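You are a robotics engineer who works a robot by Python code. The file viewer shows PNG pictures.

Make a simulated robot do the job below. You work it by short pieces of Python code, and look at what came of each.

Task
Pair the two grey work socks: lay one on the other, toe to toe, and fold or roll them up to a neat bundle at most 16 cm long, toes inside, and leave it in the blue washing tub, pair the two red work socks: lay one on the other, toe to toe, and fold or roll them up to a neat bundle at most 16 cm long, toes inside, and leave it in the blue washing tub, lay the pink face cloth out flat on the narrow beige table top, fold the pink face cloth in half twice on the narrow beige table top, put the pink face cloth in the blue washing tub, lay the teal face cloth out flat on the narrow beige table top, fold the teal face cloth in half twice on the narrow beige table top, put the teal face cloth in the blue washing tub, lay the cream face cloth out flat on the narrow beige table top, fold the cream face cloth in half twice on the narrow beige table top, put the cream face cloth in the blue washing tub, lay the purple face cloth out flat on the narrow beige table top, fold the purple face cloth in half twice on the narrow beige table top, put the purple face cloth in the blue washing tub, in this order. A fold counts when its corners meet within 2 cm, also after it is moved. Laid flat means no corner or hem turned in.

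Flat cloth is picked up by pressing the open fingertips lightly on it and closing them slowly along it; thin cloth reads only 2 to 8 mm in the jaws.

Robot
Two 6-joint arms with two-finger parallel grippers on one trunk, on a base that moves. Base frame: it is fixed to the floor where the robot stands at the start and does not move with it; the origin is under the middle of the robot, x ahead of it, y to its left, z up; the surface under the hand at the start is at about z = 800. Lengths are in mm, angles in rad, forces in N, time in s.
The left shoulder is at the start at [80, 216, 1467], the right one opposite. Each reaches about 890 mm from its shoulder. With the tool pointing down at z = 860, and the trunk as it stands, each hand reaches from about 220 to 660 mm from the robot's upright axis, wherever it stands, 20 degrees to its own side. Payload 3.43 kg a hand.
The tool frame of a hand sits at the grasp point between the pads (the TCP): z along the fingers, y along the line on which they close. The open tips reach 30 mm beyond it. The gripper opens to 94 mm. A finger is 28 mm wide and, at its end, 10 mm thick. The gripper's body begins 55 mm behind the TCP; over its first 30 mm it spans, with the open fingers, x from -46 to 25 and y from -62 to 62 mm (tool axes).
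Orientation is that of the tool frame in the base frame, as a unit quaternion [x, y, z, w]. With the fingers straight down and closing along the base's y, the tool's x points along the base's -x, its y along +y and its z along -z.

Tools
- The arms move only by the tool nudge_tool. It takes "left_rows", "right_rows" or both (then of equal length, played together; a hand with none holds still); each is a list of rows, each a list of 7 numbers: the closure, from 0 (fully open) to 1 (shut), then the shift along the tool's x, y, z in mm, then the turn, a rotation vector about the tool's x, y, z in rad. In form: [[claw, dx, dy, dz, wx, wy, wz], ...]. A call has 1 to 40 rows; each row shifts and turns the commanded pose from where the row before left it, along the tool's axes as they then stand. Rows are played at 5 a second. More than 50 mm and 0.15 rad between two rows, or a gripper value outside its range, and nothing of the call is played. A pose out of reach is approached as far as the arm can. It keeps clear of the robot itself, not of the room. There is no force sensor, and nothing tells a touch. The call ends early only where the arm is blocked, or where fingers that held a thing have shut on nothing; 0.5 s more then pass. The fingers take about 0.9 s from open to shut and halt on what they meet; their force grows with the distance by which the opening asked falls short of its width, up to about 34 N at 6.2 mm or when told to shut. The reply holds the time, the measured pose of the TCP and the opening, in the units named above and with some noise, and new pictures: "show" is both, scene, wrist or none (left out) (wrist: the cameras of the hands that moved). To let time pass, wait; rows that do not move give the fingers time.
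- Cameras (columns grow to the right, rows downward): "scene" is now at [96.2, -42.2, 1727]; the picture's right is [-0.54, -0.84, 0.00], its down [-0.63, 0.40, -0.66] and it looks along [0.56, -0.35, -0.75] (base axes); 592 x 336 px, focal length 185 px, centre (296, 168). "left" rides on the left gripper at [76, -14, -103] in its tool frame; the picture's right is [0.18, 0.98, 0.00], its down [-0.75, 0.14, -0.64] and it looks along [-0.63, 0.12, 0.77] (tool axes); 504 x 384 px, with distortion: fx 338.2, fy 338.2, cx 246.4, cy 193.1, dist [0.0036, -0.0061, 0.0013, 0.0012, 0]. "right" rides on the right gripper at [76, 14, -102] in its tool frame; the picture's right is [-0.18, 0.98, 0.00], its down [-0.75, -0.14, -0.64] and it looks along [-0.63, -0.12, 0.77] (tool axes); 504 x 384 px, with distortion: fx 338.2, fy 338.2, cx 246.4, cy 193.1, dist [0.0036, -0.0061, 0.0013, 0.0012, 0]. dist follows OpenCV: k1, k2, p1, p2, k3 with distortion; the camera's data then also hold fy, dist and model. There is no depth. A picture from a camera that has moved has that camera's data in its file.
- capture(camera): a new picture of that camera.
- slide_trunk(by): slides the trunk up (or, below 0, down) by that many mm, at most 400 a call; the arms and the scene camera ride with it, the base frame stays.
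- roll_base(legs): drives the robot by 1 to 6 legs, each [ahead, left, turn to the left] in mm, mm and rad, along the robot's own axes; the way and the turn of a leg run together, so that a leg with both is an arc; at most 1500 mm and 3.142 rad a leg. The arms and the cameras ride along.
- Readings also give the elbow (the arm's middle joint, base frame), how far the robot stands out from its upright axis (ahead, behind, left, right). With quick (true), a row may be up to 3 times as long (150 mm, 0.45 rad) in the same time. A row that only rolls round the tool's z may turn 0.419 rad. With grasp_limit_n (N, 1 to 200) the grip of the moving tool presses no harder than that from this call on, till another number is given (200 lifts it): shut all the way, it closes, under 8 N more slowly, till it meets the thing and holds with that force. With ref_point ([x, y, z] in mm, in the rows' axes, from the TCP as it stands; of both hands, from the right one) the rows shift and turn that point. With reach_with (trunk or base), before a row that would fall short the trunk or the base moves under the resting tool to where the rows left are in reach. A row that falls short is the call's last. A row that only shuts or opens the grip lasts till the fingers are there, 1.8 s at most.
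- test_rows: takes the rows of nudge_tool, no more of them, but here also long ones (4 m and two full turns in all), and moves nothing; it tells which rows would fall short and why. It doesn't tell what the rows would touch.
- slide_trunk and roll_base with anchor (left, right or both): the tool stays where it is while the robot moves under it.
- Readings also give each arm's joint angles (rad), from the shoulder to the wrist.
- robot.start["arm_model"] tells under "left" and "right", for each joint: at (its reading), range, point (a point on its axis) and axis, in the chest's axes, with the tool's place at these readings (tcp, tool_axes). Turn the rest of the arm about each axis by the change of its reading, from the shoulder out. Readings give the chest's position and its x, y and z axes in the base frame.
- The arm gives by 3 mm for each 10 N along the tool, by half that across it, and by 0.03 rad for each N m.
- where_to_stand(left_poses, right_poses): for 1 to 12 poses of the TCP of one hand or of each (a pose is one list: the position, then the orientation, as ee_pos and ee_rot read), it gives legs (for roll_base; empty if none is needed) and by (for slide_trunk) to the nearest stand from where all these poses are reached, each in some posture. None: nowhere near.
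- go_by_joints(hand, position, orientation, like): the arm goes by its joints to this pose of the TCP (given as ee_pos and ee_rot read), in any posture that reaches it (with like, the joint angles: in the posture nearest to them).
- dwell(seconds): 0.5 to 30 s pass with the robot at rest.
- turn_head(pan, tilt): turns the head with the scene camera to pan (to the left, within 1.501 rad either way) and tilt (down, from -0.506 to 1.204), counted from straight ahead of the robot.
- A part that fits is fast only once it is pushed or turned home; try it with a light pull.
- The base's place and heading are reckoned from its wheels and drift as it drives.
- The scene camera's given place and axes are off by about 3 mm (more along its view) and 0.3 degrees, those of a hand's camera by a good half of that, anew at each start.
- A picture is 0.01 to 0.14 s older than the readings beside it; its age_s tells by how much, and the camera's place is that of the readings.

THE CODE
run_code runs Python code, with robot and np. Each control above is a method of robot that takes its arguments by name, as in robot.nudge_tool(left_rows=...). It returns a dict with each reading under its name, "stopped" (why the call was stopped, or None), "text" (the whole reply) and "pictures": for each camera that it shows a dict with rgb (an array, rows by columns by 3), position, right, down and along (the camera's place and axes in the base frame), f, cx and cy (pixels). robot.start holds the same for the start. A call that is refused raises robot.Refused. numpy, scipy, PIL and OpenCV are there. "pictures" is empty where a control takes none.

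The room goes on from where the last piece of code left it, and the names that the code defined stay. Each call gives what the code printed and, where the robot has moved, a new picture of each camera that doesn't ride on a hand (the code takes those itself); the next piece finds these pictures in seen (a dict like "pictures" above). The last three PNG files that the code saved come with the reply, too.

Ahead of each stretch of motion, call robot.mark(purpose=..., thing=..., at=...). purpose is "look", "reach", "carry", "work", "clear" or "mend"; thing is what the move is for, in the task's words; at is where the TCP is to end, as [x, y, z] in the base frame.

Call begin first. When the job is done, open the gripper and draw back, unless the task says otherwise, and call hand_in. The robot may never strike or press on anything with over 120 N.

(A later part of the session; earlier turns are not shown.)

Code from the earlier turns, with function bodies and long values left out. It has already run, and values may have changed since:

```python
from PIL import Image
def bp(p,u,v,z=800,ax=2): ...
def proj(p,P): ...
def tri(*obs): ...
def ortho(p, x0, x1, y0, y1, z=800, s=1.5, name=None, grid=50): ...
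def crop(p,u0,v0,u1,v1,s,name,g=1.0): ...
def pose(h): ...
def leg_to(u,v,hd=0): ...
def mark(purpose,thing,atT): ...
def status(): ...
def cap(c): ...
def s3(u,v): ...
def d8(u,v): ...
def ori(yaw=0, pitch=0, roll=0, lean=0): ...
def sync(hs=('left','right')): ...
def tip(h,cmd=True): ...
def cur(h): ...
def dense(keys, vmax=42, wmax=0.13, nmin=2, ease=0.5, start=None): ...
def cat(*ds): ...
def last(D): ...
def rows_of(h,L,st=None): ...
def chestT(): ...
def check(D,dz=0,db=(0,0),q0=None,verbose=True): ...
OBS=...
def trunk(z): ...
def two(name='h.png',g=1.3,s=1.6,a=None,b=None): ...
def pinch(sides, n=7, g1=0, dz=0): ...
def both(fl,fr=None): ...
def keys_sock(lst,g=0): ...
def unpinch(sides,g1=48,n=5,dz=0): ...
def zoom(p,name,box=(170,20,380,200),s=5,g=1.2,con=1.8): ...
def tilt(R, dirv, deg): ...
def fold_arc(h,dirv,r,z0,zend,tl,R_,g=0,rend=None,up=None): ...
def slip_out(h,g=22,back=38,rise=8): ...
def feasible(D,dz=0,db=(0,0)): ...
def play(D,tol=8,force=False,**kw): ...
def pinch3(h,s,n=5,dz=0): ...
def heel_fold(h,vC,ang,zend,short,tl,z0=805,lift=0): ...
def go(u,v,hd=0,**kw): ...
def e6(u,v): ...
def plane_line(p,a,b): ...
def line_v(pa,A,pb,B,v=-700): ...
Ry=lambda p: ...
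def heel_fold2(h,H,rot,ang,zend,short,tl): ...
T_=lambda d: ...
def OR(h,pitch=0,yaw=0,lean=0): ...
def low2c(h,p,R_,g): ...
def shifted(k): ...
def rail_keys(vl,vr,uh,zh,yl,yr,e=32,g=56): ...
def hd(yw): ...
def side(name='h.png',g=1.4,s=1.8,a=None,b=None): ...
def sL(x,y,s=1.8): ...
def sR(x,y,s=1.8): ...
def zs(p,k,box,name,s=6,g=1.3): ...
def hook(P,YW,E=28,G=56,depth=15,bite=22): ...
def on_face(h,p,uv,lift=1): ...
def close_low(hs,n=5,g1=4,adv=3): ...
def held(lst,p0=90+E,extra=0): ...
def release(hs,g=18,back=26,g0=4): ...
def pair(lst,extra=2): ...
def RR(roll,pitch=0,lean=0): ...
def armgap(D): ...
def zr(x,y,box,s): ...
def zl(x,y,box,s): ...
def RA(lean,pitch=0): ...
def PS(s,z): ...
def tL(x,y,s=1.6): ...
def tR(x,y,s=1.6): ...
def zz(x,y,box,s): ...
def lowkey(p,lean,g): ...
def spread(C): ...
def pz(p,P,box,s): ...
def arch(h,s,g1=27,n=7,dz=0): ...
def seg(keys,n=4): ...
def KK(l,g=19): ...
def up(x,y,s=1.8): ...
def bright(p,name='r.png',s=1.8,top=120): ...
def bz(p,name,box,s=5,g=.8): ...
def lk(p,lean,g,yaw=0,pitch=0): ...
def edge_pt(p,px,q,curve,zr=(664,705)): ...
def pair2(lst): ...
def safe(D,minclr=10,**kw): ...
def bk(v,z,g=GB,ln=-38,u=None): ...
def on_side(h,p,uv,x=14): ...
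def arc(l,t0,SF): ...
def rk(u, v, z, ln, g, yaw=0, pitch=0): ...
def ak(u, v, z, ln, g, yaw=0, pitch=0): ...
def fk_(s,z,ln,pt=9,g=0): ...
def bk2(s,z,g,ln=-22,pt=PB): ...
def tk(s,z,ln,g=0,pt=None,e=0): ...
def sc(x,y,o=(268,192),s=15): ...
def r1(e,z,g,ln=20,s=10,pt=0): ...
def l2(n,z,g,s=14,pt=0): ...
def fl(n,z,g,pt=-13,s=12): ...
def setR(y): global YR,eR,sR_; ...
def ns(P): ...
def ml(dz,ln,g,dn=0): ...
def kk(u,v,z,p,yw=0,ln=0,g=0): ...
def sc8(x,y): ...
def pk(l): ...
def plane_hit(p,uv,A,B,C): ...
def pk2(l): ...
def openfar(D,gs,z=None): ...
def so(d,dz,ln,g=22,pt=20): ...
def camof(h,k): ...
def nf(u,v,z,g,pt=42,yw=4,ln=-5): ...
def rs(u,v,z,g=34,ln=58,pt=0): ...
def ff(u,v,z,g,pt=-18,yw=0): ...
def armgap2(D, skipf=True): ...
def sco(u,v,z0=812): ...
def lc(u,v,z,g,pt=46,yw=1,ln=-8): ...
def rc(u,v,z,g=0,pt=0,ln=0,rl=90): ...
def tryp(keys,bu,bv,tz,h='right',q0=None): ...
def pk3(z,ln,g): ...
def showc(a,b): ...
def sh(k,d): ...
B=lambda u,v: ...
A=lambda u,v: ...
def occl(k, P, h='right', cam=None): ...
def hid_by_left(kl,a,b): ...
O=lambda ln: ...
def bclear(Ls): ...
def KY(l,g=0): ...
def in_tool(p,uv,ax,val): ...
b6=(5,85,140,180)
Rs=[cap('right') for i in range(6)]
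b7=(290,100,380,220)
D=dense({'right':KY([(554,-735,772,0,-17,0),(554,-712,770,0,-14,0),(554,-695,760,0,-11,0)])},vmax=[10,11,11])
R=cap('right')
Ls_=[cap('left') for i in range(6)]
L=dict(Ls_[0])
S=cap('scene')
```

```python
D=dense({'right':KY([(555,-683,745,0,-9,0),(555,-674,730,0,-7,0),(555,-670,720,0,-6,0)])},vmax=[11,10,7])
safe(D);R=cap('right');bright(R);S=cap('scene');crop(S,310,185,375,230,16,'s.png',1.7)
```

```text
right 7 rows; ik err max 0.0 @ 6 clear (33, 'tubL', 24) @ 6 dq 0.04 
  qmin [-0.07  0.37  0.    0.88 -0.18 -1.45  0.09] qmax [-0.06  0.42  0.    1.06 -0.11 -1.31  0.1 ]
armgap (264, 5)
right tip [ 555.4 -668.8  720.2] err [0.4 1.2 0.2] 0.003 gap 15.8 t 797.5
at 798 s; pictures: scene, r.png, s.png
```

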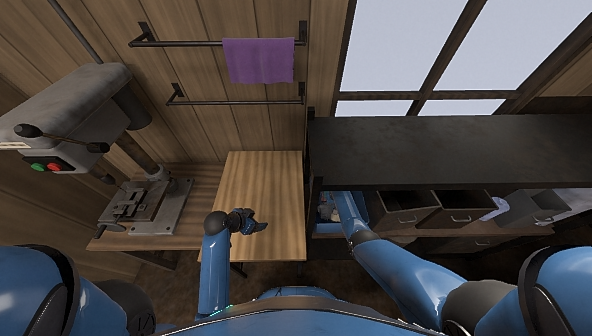

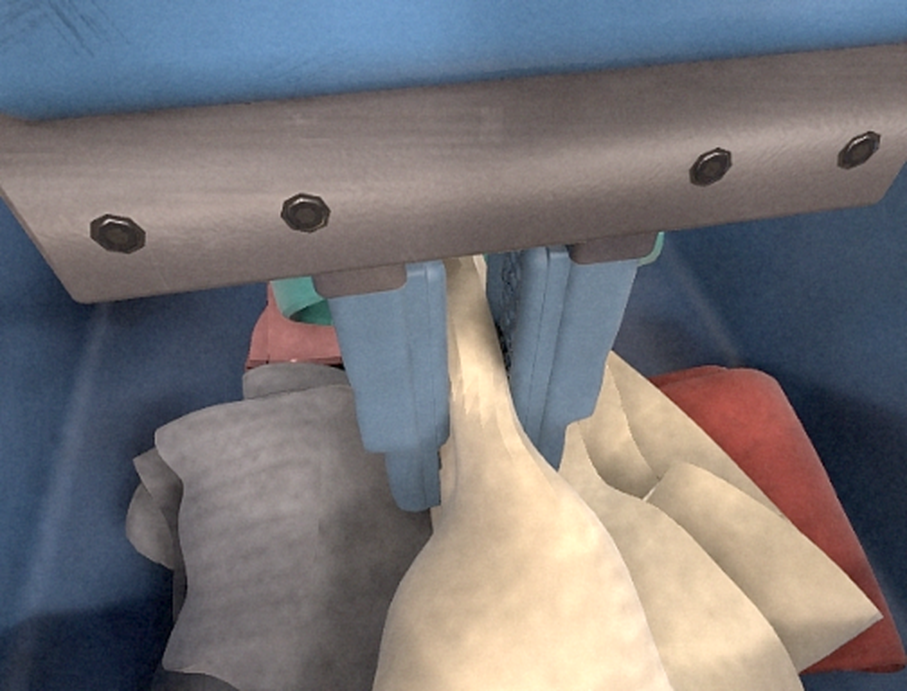

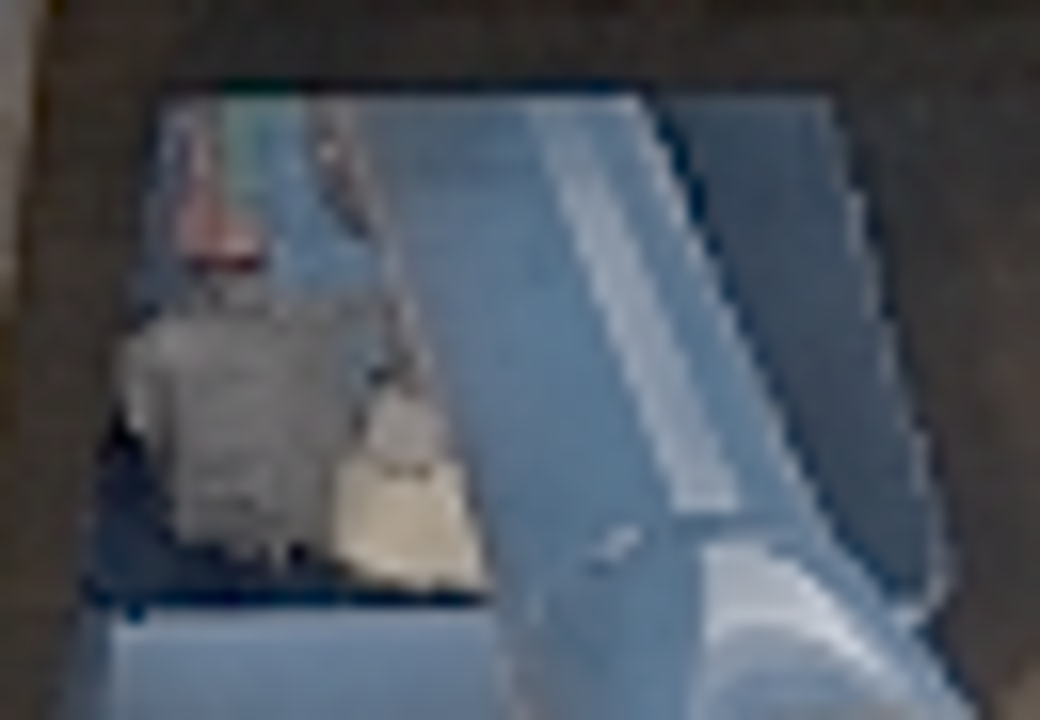

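```python
Rs=[cap('right') for i in range(6)];R=dict(Rs[0]);R['rgb']=np.mean([s['rgb'] for s in Rs],0).round().astype(np.uint8);Rt4=R
b8=(0,0,210,210);bz(R,'z.png',b8,5,g=1.0);im=ortho(R,470,640,-790,-600,712,5,grid=20);Image.fromarray((255*(im/255.)**.6).astype(np.uint8)).save('o.png')
```

```text
at 798 s; pictures: z.png, o.png
```

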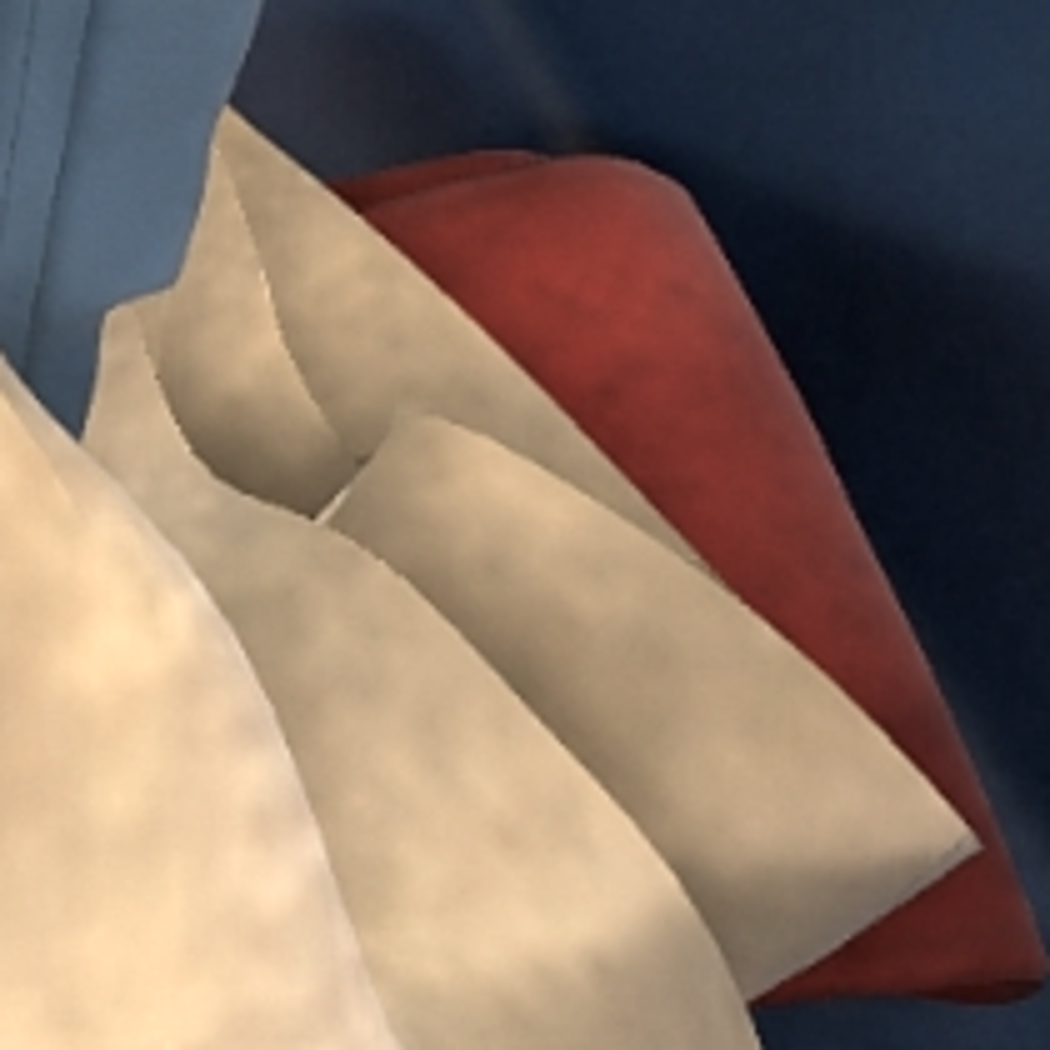

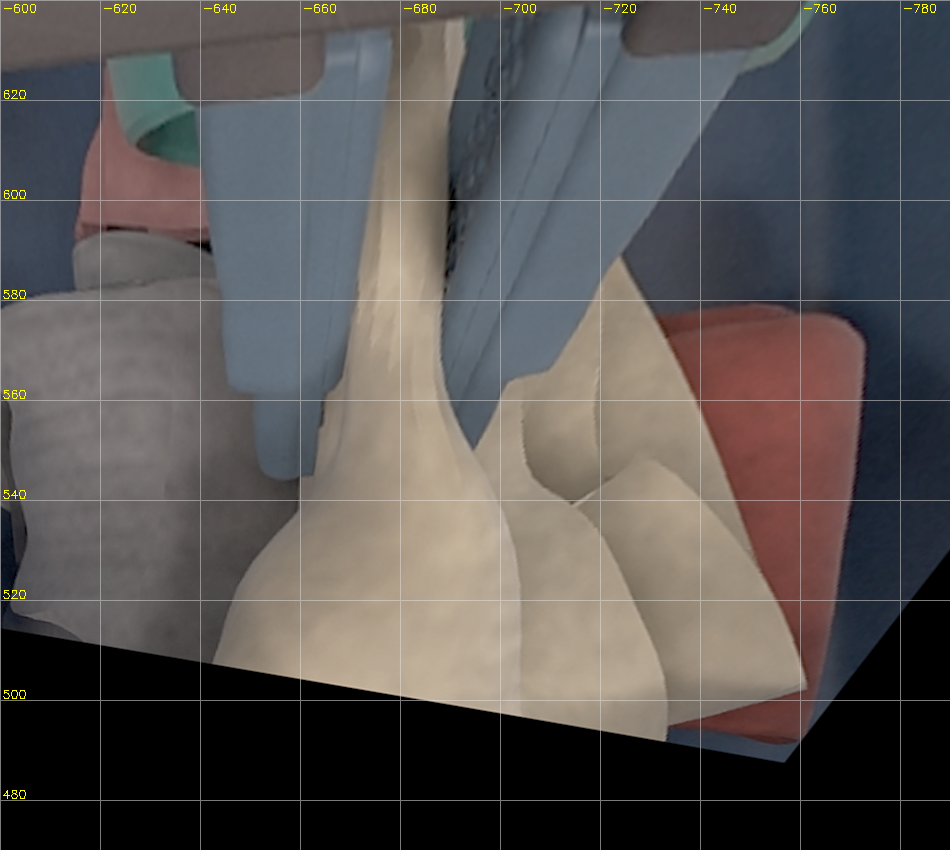

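```python
mark('mend','cream face cloth',(570,-680,748))
D=dense({'right':KY([(561,-677,727,0,-6,6),(568,-683,725,0,-6,12),(570,-684,718,0,-6,13.5)])},vmax=[7,7,6],wmax=.06)
safe(D);Rs=[cap('right') for i in range(4)];R=dict(Rs[0]);R['rgb']=np.mean([s['rgb'] for s in Rs],0).round().astype(np.uint8);Rt5=R
bright(R);im=ortho(R,470,640,-790,-600,712,5,grid=20);Image.fromarray((255*(im/255.)**.6).astype(np.uint8)).save('o.png')
```

```text
right 6 rows; ik err max 0.0 @ 0 clear (35, 'tubL', 24) @ 0 dq 0.07 
  qmin [-0.07  0.42  0.    0.81 -0.11 -1.32 -0.16] qmax [-0.04  0.46  0.    0.9  -0.11 -1.25  0.06]
armgap (266, 0)
right tip [ 570.3 -682.4  718.8] err [0.3 1.6 0.8] 0.003 gap 15.8 t 799.3
at 799 s; pictures: scene, r.png, o.png
```

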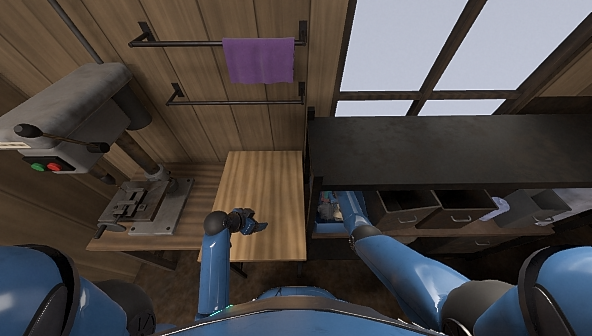

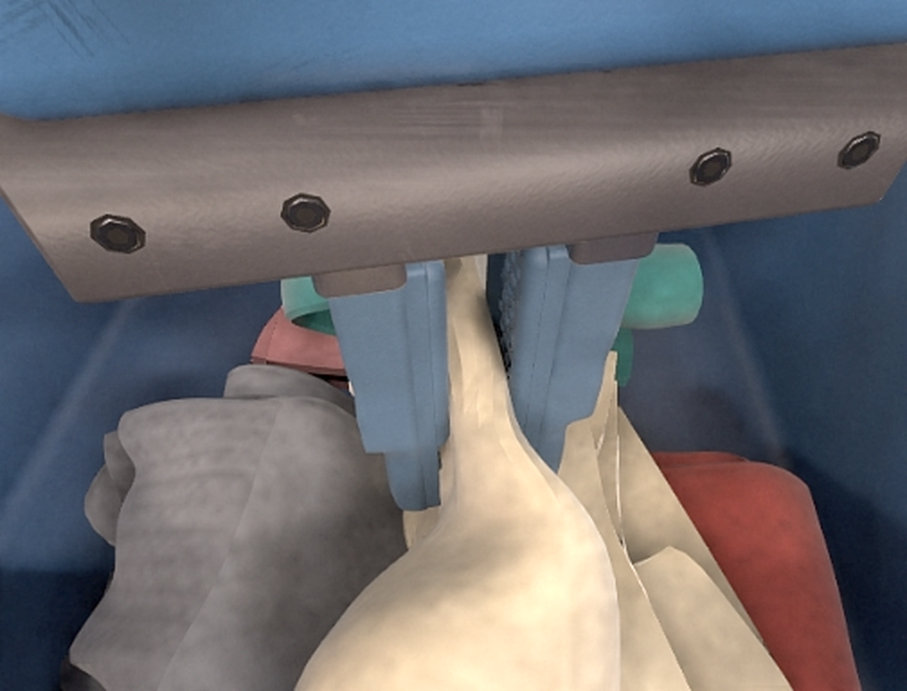

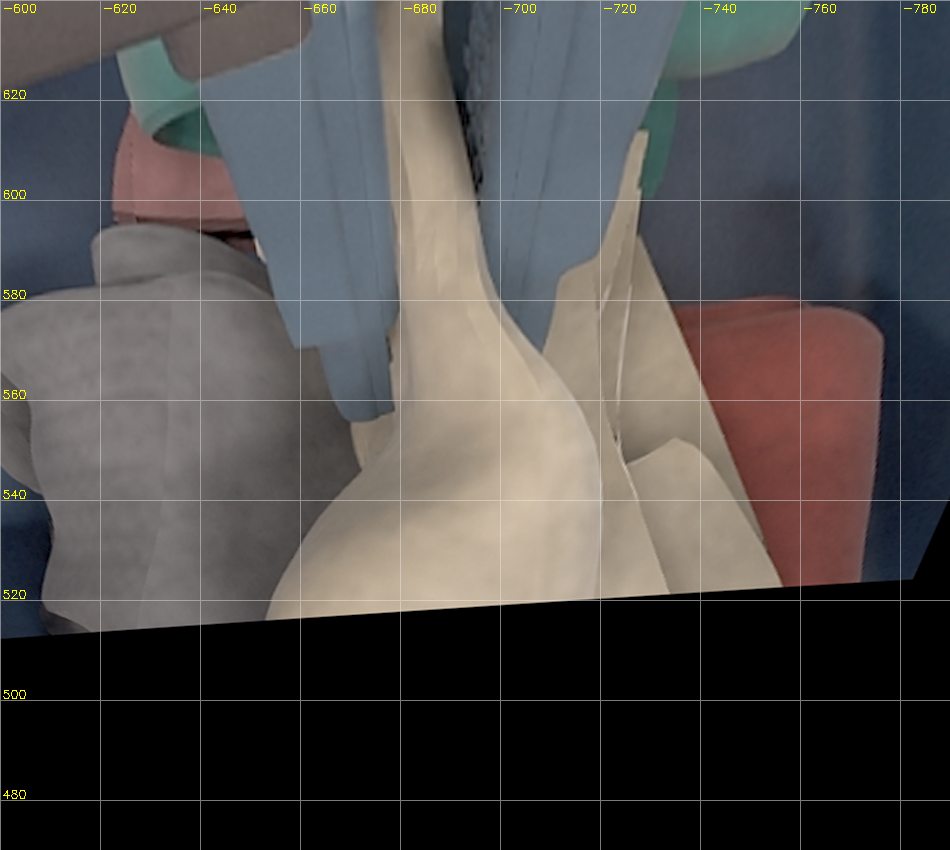

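```python
b8=(60,0,220,210);a=Rt5['rgb'][b8[1]:b8[3],b8[0]:b8[2]][::-1,::-1].astype(float)
g_=a.mean(2);g_=np.clip((g_-np.percentile(g_,55))/(np.percentile(g_,99.7)-np.percentile(g_,55)),0,1)
Image.fromarray((255*g_).astype(np.uint8)).resize((160*6,210*6),Image.BICUBIC).save('z.png')
for nm,a_,b_ in(('hump apex',(675,460),(672,547)),('hump left',(645,497),(634,565))): print(nm,tri((Rt4,*up(*a_)),(Rt5,*up(*b_))))
print(Rt4['position'].round(),Rt5['position'].round())
```

```text
hump apex (array([ 570.93186083, -754.91848784,  669.67656727]), [array([0.5, 0.8]), array([-0.3, -0.9])])
hump left (array([ 569.49622788, -748.7677223 ,  650.72561605]), [array([1.4, 4.1]), array([-0.6, -4.9])])
[ 479. -641.  851.] [ 490. -673.  849.]
at 799 s; pictures: z.png
```

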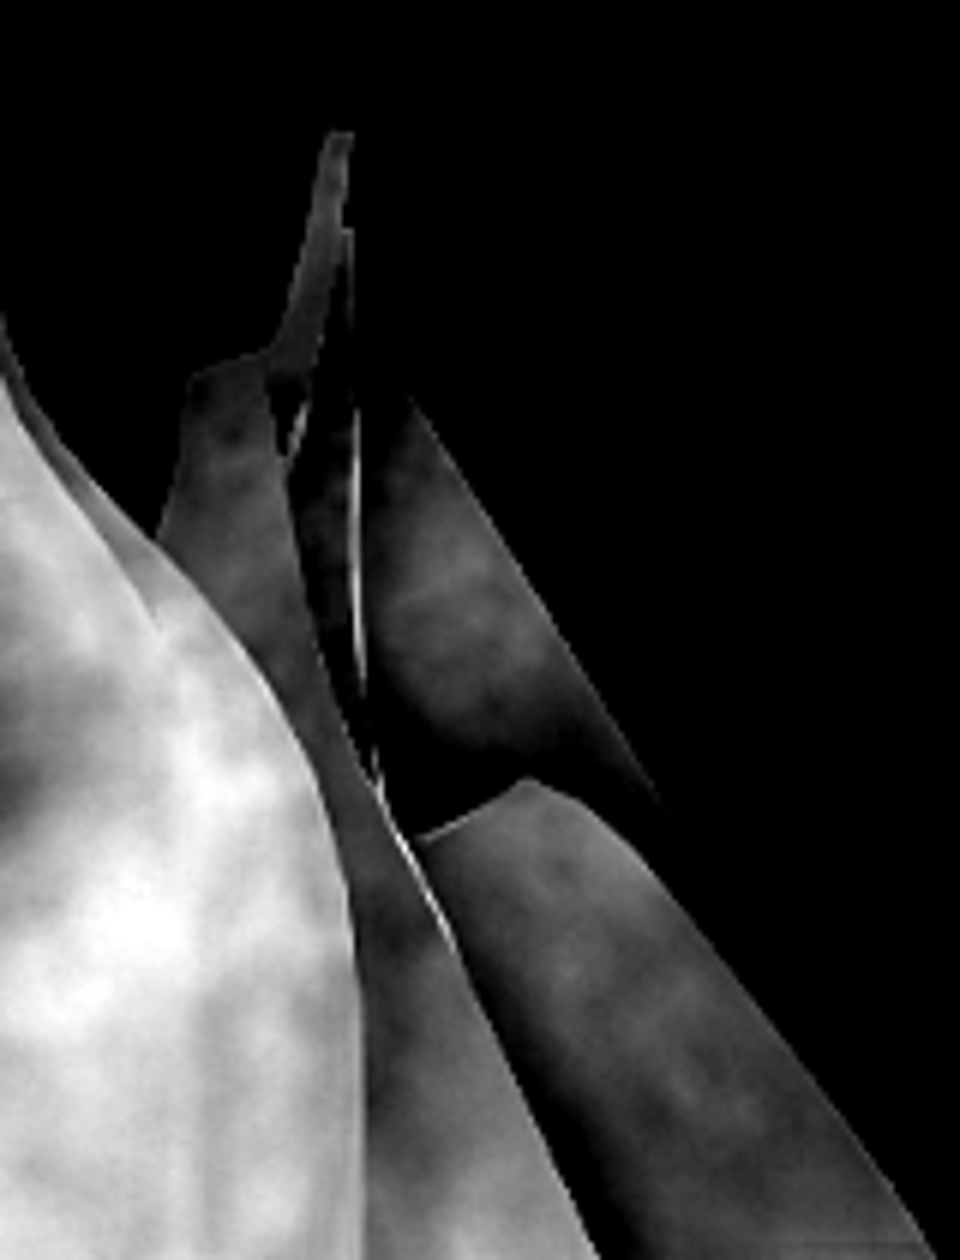

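```python
Lc=cap('left');p0l,R0l=pose('left')
def occlL(k,P):
    pn=k[0]-30*k[1][:,2];Rn=k[1];g=k[2]
    c=dict(Lc);M=Rn@R0l.T;c['position']=pn+M@(Lc['position']-p0l)
    for a in('right','down','along'):c[a]=M@Lc[a]
    uv=proj(c,P)[0]
    if not(5<uv[0]<499 and 5<uv[1]<379): return 'out'
    o=Rn.T@(c['position']-pn);e=Rn.T@(np.array(P)-pn);X=o+np.linspace(0,1,800)[:,None]*(e-o)
    body=((X[:,0]>-48)&(X[:,0]<27)&(abs(X[:,1])<64)&(X[:,2]<-53)&(X[:,2]>-120)).any()
    fing=((abs(X[:,0])<17)&(abs(X[:,1])>g/2-2)&(abs(X[:,1])<g/2+24)&(X[:,2]<32)&(X[:,2]>-56)).any()
    W=c['position']+np.linspace(0,1,800)[:,None]*(np.array(P)-c['position'])
    env=[nm for nm,lo,hi in OBS if ((W>lo)&(W<hi)).all(1).any()]
    return 'body' if body else 'finger' if fing else env[0] if env else 'ok'
PTS=[(620,-715,712),(620,-720,800),(490,-720,800),(500,-720,712),(560,-670,712)]
for p_,o_ in[((600,-480,930),dict(yaw=-95,pitch=28)),((640,-490,915),dict(yaw=-105,pitch=25)),((660,-500,900),dict(yaw=-112,pitch=25)),((620,-500,905),dict(yaw=-100,pitch=25)),((650,-505,890),dict(yaw=-108,pitch=28)),((680,-510,890),dict(yaw=-115,pitch=28))]:
    k=(np.array(p_,float),ori(**o_),90);Dl=dense({'left':[k]},vmax=40,wmax=.14)
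    print(p_,o_,(k[0]-30*k[1][:,2]+k[1]@[76,-14,-103]).round(),[occlL(k,P) for P in PTS]);check(Dl);print(armgap({'left':Dl['left'],'right':[cur('right')]*len(Dl['left'])}))
```

```text
(600, -480, 930) {'yaw': -95, 'pitch': 28} [ 597. -350. 1012.] ['ok', 'ok', 'ok', 'ok', 'ok']
left 8 rows; ik err max 0.0 @ 6 clear (78, 'post', 20) @ 5 dq 0.21 
  qmin [-0.23 -0.25  0.    1.22  0.39 -1.72 -1.35] qmax [ 0.05  0.57  0.    2.21  0.49 -1.56 -0.74]
(129, 7)
(640, -490, 915) {'yaw': -105, 'pitch': 25} [ 659. -366. 1003.] ['ok', 'ok', 'ok', 'ok', 'ok']
left 10 rows; ik err max 0.0 @ 7 clear (66, 'post2', 25) @ 9 dq 0.27 
  qmin [-0.24 -0.25  0.    0.75  0.38 -1.71 -1.59] qmax [ 0.05  0.81  0.    2.21  0.46 -1.55 -0.74]
(130, 9)
(660, -500, 900) {'yaw': -112, 'pitch': 25} [ 694. -379.  988.] ['ok', 'ok', 'ok', 'ok', 'ok']
left 11 rows; ik err max 11.6 @ 10 clear (43, 'post2', 25) @ 10 dq 0.45 
  qmin [-0.25 -0.25  0.    0.5   0.38 -1.69 -1.75] qmax [ 0.05  0.93  0.    2.21  0.46 -1.46 -0.74]
(133, 10)
(620, -500, 905) {'yaw': -100, 'pitch': 25} [ 628. -374.  993.] ['ok', 'ok', 'ok', 'ok', 'ok']
left 9 rows; ik err max 0.0 @ 6 clear (71, 'topshelf', 18) @ 8 dq 0.25 
  qmin [-0.27 -0.25  0.    0.94  0.38 -1.68 -1.46] qmax [ 0.04  0.7   0.    2.2   0.44 -1.55 -0.73]
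(116, 8)
(650, -505, 890) {'yaw': -108, 'pitch': 28} [ 677. -377.  972.] ['ok', 'ok', 'ok', 'ok', 'ok']
left 10 rows; ik err max 5.8 @ 9 clear (51, 'post2', 25) @ 9 dq 0.61 
  qmin [-0.25 -0.25  0.    0.03  0.39 -1.65 -1.84] qmax [ 0.05  1.14  0.    2.2   0.52 -1.2  -0.74]
(122, 9)
(680, -510, 890) {'yaw': -115, 'pitch': 28} [ 722. -387.  972.] ['ok', 'ok', 'ok', 'ok', 'ok']
left 11 rows; ik err max 45.2 @ 10 clear (21, 'post2', 25) @ 10 dq 0.6 
  qmin [-0.25 -0.25  0.    0.07  0.39 -1.66 -1.9 ] qmax [ 0.05  1.12  0.    2.2   0.5  -1.29 -0.74]
(129, 10)
at 800 s; pictures: none, as the robot has not moved
```

```python
WATCH2=(np.array([640,-500,908.]),ori(yaw=-104,pitch=25),90)
print([occlL(WATCH2,P) for P in PTS])
mark('look','cream face cloth',(643,-488,935))
safe(dense({'left':[WATCH2]},vmax=42,wmax=.14))
def avg(c,n=6):
    X=[cap(c) for i in range(n)];m=dict(X[0]);m['rgb']=np.mean([s['rgb'] for s in X],0).round().astype(np.uint8);return m
L=avg('left');bright(L,'l.png');uv=proj(L,(570,-700,735))[0].round().astype(int);BL_=(uv[0]-85,uv[1]-55,uv[0]+85,uv[1]+75);bz(L,'z.png',BL_,7,g=.7);print(BL_)
```

```text
['ok', 'ok', 'ok', 'ok', 'ok']
left 10 rows; ik err max 0.0 @ 7 clear (63, 'post2', 25) @ 9 dq 0.28 
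  qmin [-0.26 -0.25  0.    0.71  0.38 -1.69 -1.57] qmax [ 0.05  0.82  0.    2.21  0.45 -1.53 -0.74]
armgap (121, 9)
left tip [ 639.5 -498.6  908.2] err [-0.4  1.4  0.2] 0.003 gap 90.0 t 802.2
(np.int64(129), np.int64(58), np.int64(299), np.int64(188))
at 802 s; pictures: scene, l.png, z.png
```

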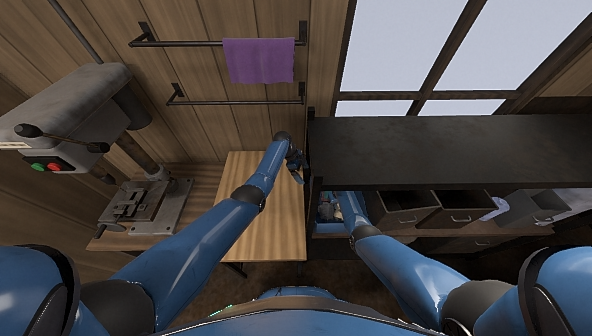

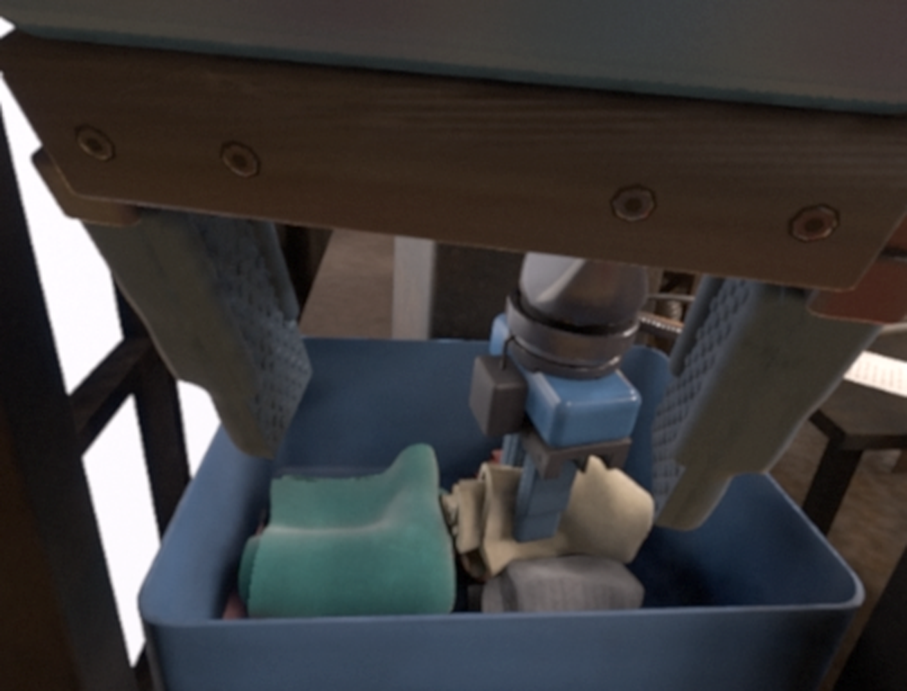

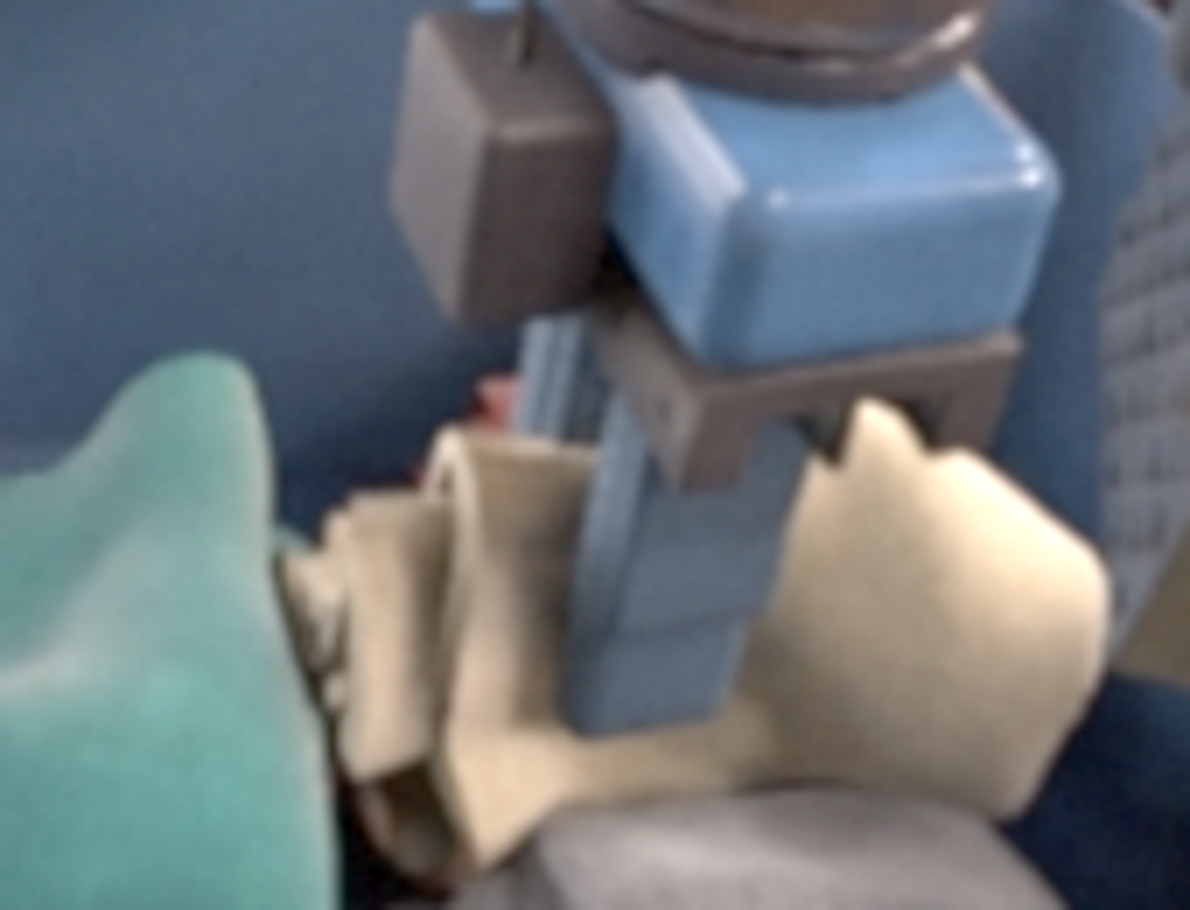

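```python
L=avg('left',12);R=avg('right',8)
BL2=(225,60,275,135);bz(L,'z.png',BL2,14,g=.8)
b9=(140,120,200,210);bz(R,'z2.png',b9,12,g=.6)
for nm,q in(('c1',(350,132)),('c2',(350,232)),('L1 edge a',(412,398)),('L1 edge b',(660,800)),('apex',(530,778))):
    uv=zz(*q,(60,0,220,210),6);print(nm,[(bp(R,*uv,z).round().astype(int).tolist(),pz(L,bp(R,*uv,z),BL2,14).astype(int).tolist()) for z in(690,700,710,720,730,740)])
```

```text
c1 [([633, -739, 690], [93, 411]), ([624, -734, 700], [193, 357]), ([615, -730, 710], [296, 302]), ([606, -726, 720], [402, 245]), ([597, -722, 730], [512, 187]), ([588, -718, 740], [626, 126])]
c2 [([619, -737, 690], [234, 423]), ([611, -733, 700], [327, 369]), ([603, -729, 710], [423, 313]), ([595, -725, 720], [522, 256]), ([586, -721, 730], [625, 196]), ([578, -717, 740], [730, 135])]
L1 edge a [([599, -741, 690], [431, 399]), ([593, -736, 700], [513, 347]), ([586, -732, 710], [599, 293]), ([579, -728, 720], [687, 237]), ([572, -724, 730], [778, 179]), ([565, -720, 740], [872, 120])]
L1 edge b [([561, -757, 690], [786, 298]), ([557, -751, 700], [849, 253]), ([552, -746, 710], [915, 205]), ([548, -741, 720], [983, 156]), ([543, -736, 730], [1053, 105]), ([539, -731, 740], [1127, 52])]
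apex [([562, -746, 690], [794, 369]), ([558, -741, 700], [858, 319]), ([553, -737, 710], [925, 267]), ([549, -732, 720], [993, 214]), ([544, -728, 730], [1064, 158]), ([539, -723, 740], [1138, 101])]
at 802 s; pictures: z.png, z2.png
```

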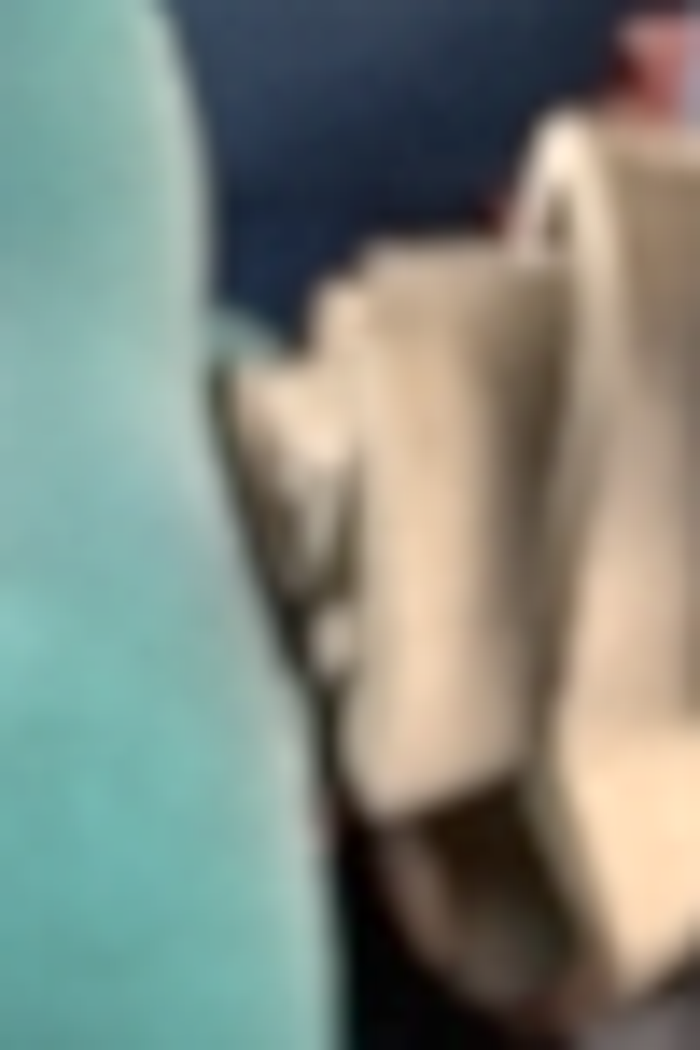

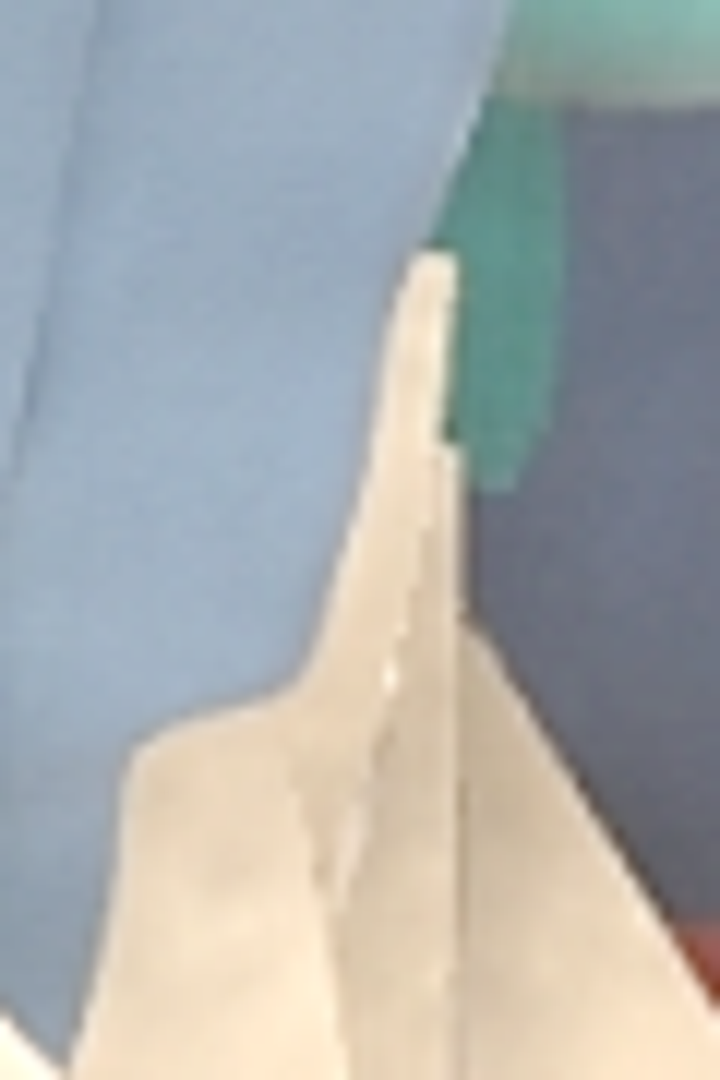

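```python
mark('mend','cream face cloth',(552,-690,785))
D=dense({'right':KY([(565,-685,735,0,-4,12),(555,-688,757,0,0,10)])},vmax=[9,12],wmax=.06)
safe(D);R=avg('right',4);L=avg('left',8);Rt6=R
bright(R);bz(L,'z.png',BL_,7,g=.7)
```

```text
right 6 rows; ik err max 0.0 @ 0 clear (39, 'tubL', 24) @ 0 dq 0.06 
  qmin [-0.04  0.37  0.    0.83 -0.1  -1.45 -0.19] qmax [ 0.02  0.45  0.    1.08  0.   -1.26 -0.17]
armgap (123, 0)
right tip [ 555.2 -687.   757.4] err [0.2 1.2 0.4] 0.009 gap 15.8 t 803.9
at 804 s; pictures: scene, r.png, z.png
```

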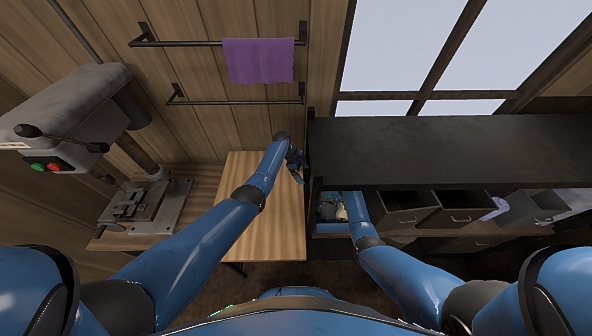

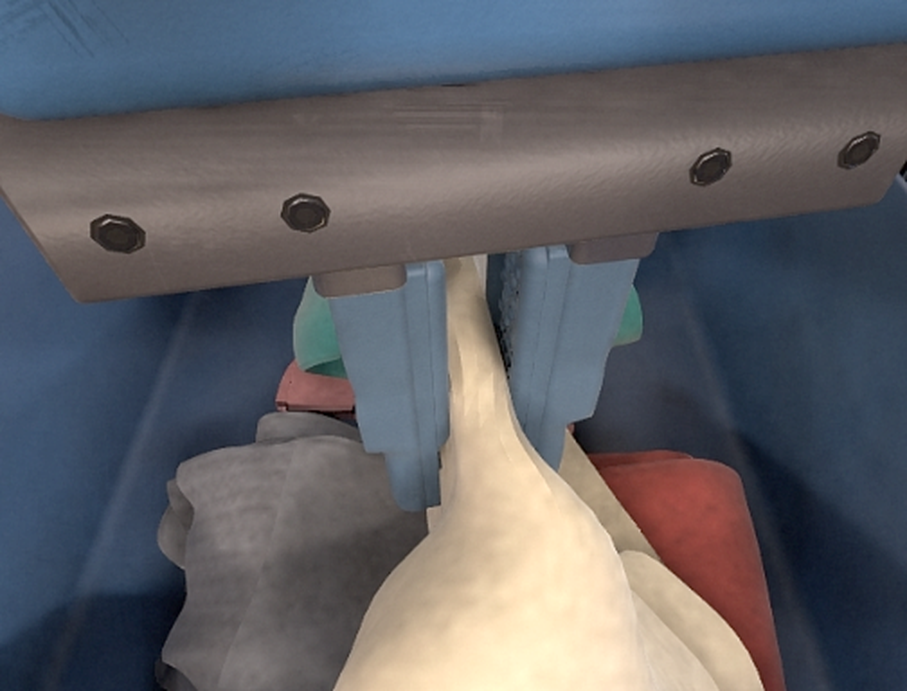

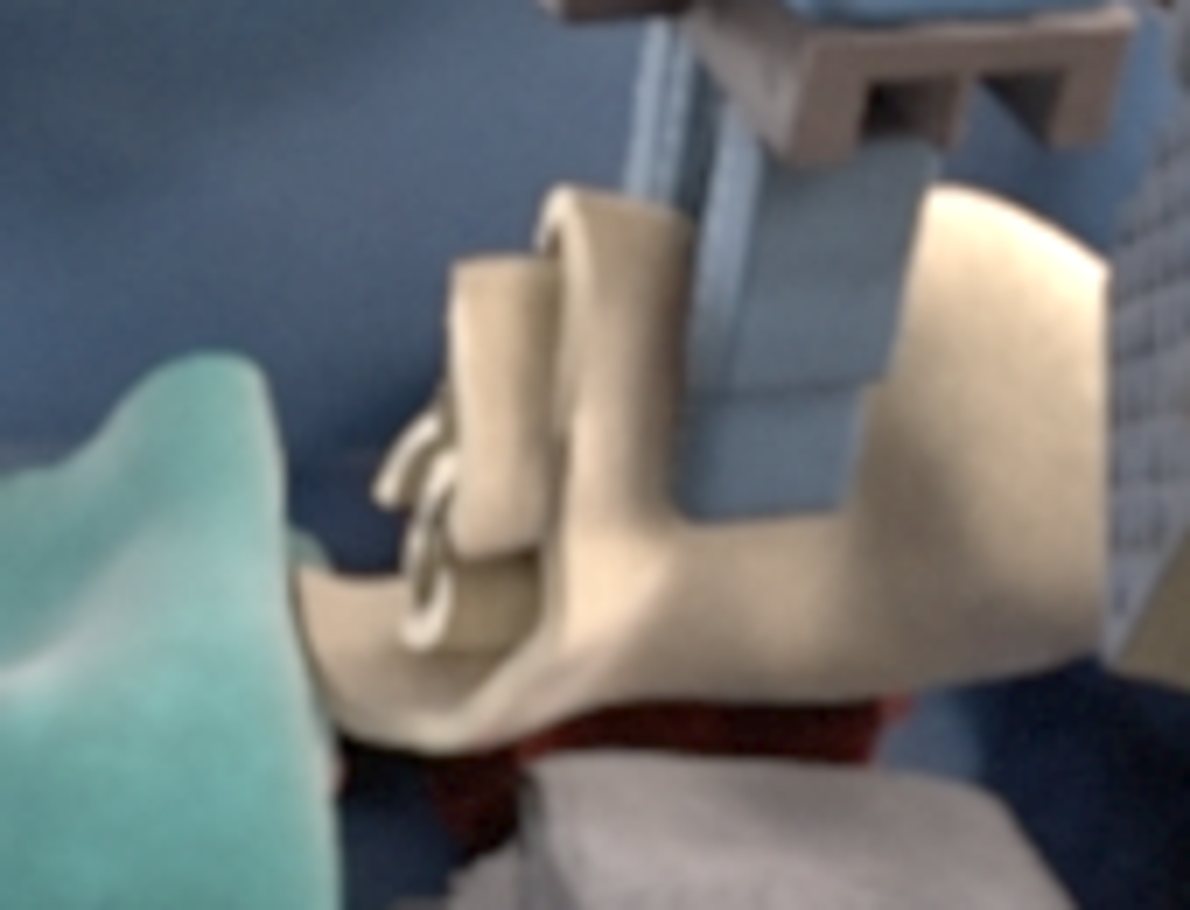

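```python
D=dense({'right':KY([(551,-700,785,0,-10,5),(546,-722,819,0,-21,0)])},vmax=[14,14],wmax=.08)
safe(D);R=avg('right',4);L=avg('left',8);Rt7=R
BL3=(129,58,299,228);bright(R);bz(L,'z.png',BL3,6,g=.7)
```

```text
right 7 rows; ik err max 0.0 @ 1 clear (28, 'topshelf', 14) @ 6 dq 0.06 
  qmin [-0.09  0.32  0.    1.12 -0.37 -1.65 -0.16] qmax [ 0.01  0.36  0.    1.3  -0.03 -1.47  0.06]
armgap (108, 6)
right tip [ 546.6 -720.4  819.9] err [0.5 1.6 0.9] 0.005 gap 15.8 t 805.7
at 806 s; pictures: scene, r.png, z.png
```

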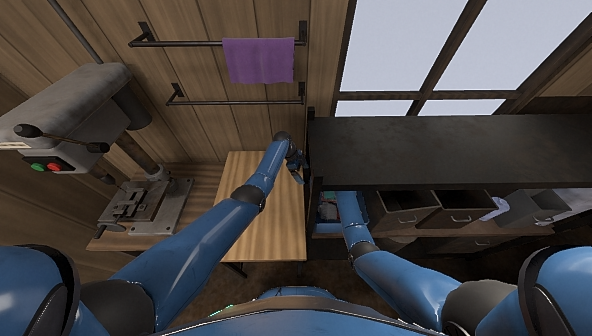

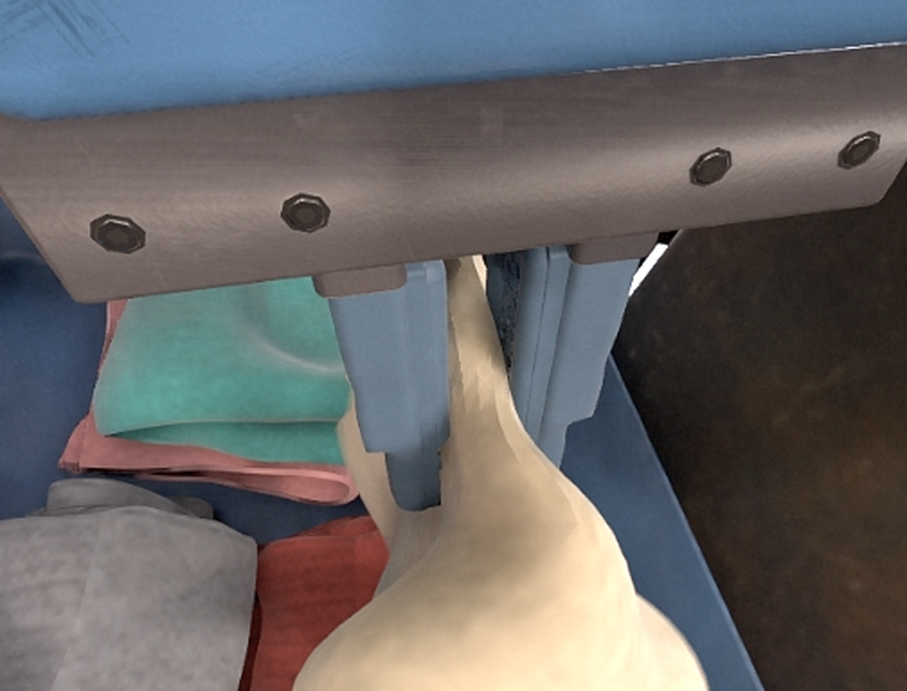

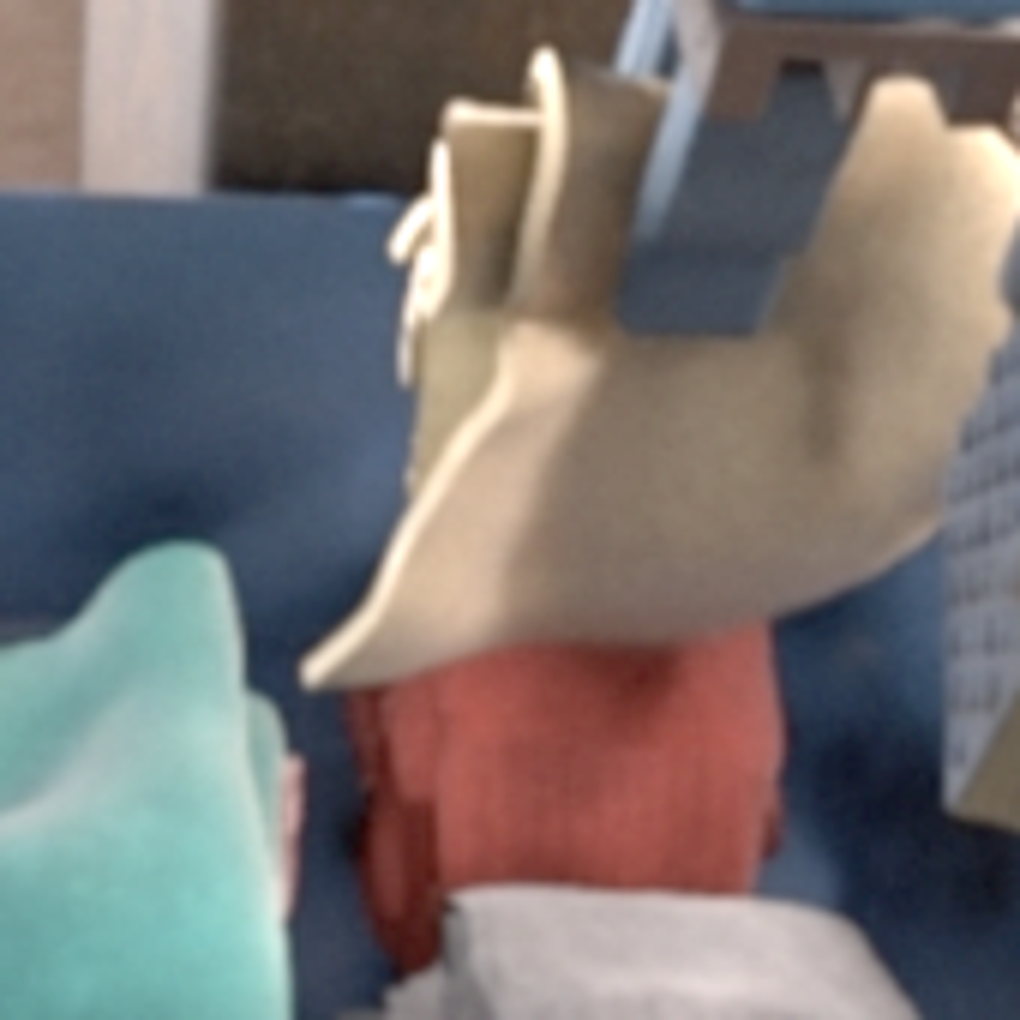

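```python
t,R_=pose('right');tp=t+30*R_[:,2];print(tp.round())
for nm,q in(('L1 corner',(308,682)),('L1 edge mid',(600,645)),('L1 edge 2',(800,610)),('L1 near',(935,525)),('L1 hem top',(505,380)),('L2 hem',(412,490)),('L3 corner',(405,383)),('L4 corner',(393,255)),('outer apex',(545,50)),('inner apex',(450,105)),('tip',(690,337))):
    print(nm,[bp(L,*zz(*q,BL3,6),v,1).round().astype(int).tolist() for v in(-700,-715,-730,-745,-760)])
print('R bulge',[bp(R,*up(338,430),z).round().astype(int).tolist() for z in(730,750,770)],[bp(R,*up(385,550),z).round().astype(int).tolist() for z in(730,750,770)])
for nm,a,b in(('red back-left',(262,548),(385,845)),('red top mid',(330,528),(440,790))): print(nm,tri((R,*up(*a)),(L,*zz(*b,BL3,6))))
for nm,q in(('red front top',(765,625)),('red front',(780,740)),('grey back',(455,895)),('grey front',(850,915))): print(nm,[bp(L,*zz(*q,BL3,6),z).round().astype(int).tolist() for z in(695,705,715)])
```

```text
[ 547. -720.  820.]
L1 corner [[612, -700, 735], [610, -715, 724], [608, -730, 712], [605, -745, 700], [603, -760, 688]]
L1 edge mid [[553, -700, 746], [548, -715, 734], [543, -730, 723], [539, -745, 711], [534, -760, 700]]
L1 edge 2 [[513, -700, 755], [506, -715, 744], [500, -730, 733], [493, -745, 722], [486, -760, 711]]
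L1 near [[489, -700, 776], [481, -715, 766], [474, -730, 756], [466, -745, 746], [458, -760, 736]]
L1 hem top [[580, -700, 807], [576, -715, 798], [573, -730, 790], [569, -745, 781], [566, -760, 772]]
L2 hem [[595, -700, 782], [592, -715, 772], [589, -730, 762], [587, -745, 752], [584, -760, 743]]
L3 corner [[599, -700, 806], [596, -715, 797], [593, -730, 788], [591, -745, 779], [588, -760, 771]]
L4 corner [[604, -700, 832], [601, -715, 825], [599, -730, 817], [596, -745, 810], [594, -760, 802]]
outer apex [[581, -700, 873], [577, -715, 868], [574, -730, 862], [570, -745, 856], [567, -760, 851]]
inner apex [[596, -700, 862], [594, -715, 856], [591, -730, 850], [588, -745, 844], [585, -760, 838]]
tip [[546, -700, 817], [541, -715, 809], [536, -730, 801], [531, -745, 793], [525, -760, 784]]
R bulge [[611, -713, 730], [597, -708, 750], [584, -703, 770]] [[559, -727, 730], [551, -721, 750], [542, -714, 770]]
red back-left (array([ 586.06088273, -693.47510571,  691.49327737]), [array([-6.8, 10.2]), array([-5.1, -4.5])])
red top mid (array([ 580.75254238, -713.26444471,  698.37342201]), [array([ 2.1, -2.9]), array([1.4, 1.4])])
red front top [[488, -775, 695], [494, -762, 705], [499, -748, 715]]
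red front [[497, -732, 695], [502, -720, 705], [507, -708, 715]]
grey back [[580, -683, 695], [582, -673, 705], [585, -663, 715]]
grey front [[498, -678, 695], [503, -668, 705], [508, -658, 715]]
at 806 s; pictures: none, as the robot has not moved
```

```python
D=dense({'right':KY([(543,-738,812,0,-21,0),(543,-740,799,0,-21,0),(544,-722,790,0,-17,0),(547,-703,772,0,-11,0),(549,-695,752,0,-6,0)])},vmax=[14,8,11,12,12],wmax=.08)
safe(D);R=avg('right',4);L=avg('left',8);Rt8=R
bright(R);bz(L,'z.png',BL_,7,g=.7)
```

```text
right 10 rows; ik err max 0.0 @ 8 clear (30, 'topshelf', 14) @ 0 dq 0.05 
  qmin [-0.07  0.31  0.    1.09 -0.37 -1.64  0.03] qmax [-0.02  0.35  0.    1.3  -0.11 -1.45  0.06]
armgap (115, 0)
right tip [ 549.1 -693.5  752. ] err [ 0.2  1.6 -0. ] 0.005 gap 15.8 t 809.6
at 810 s; pictures: scene, r.png, z.png
```

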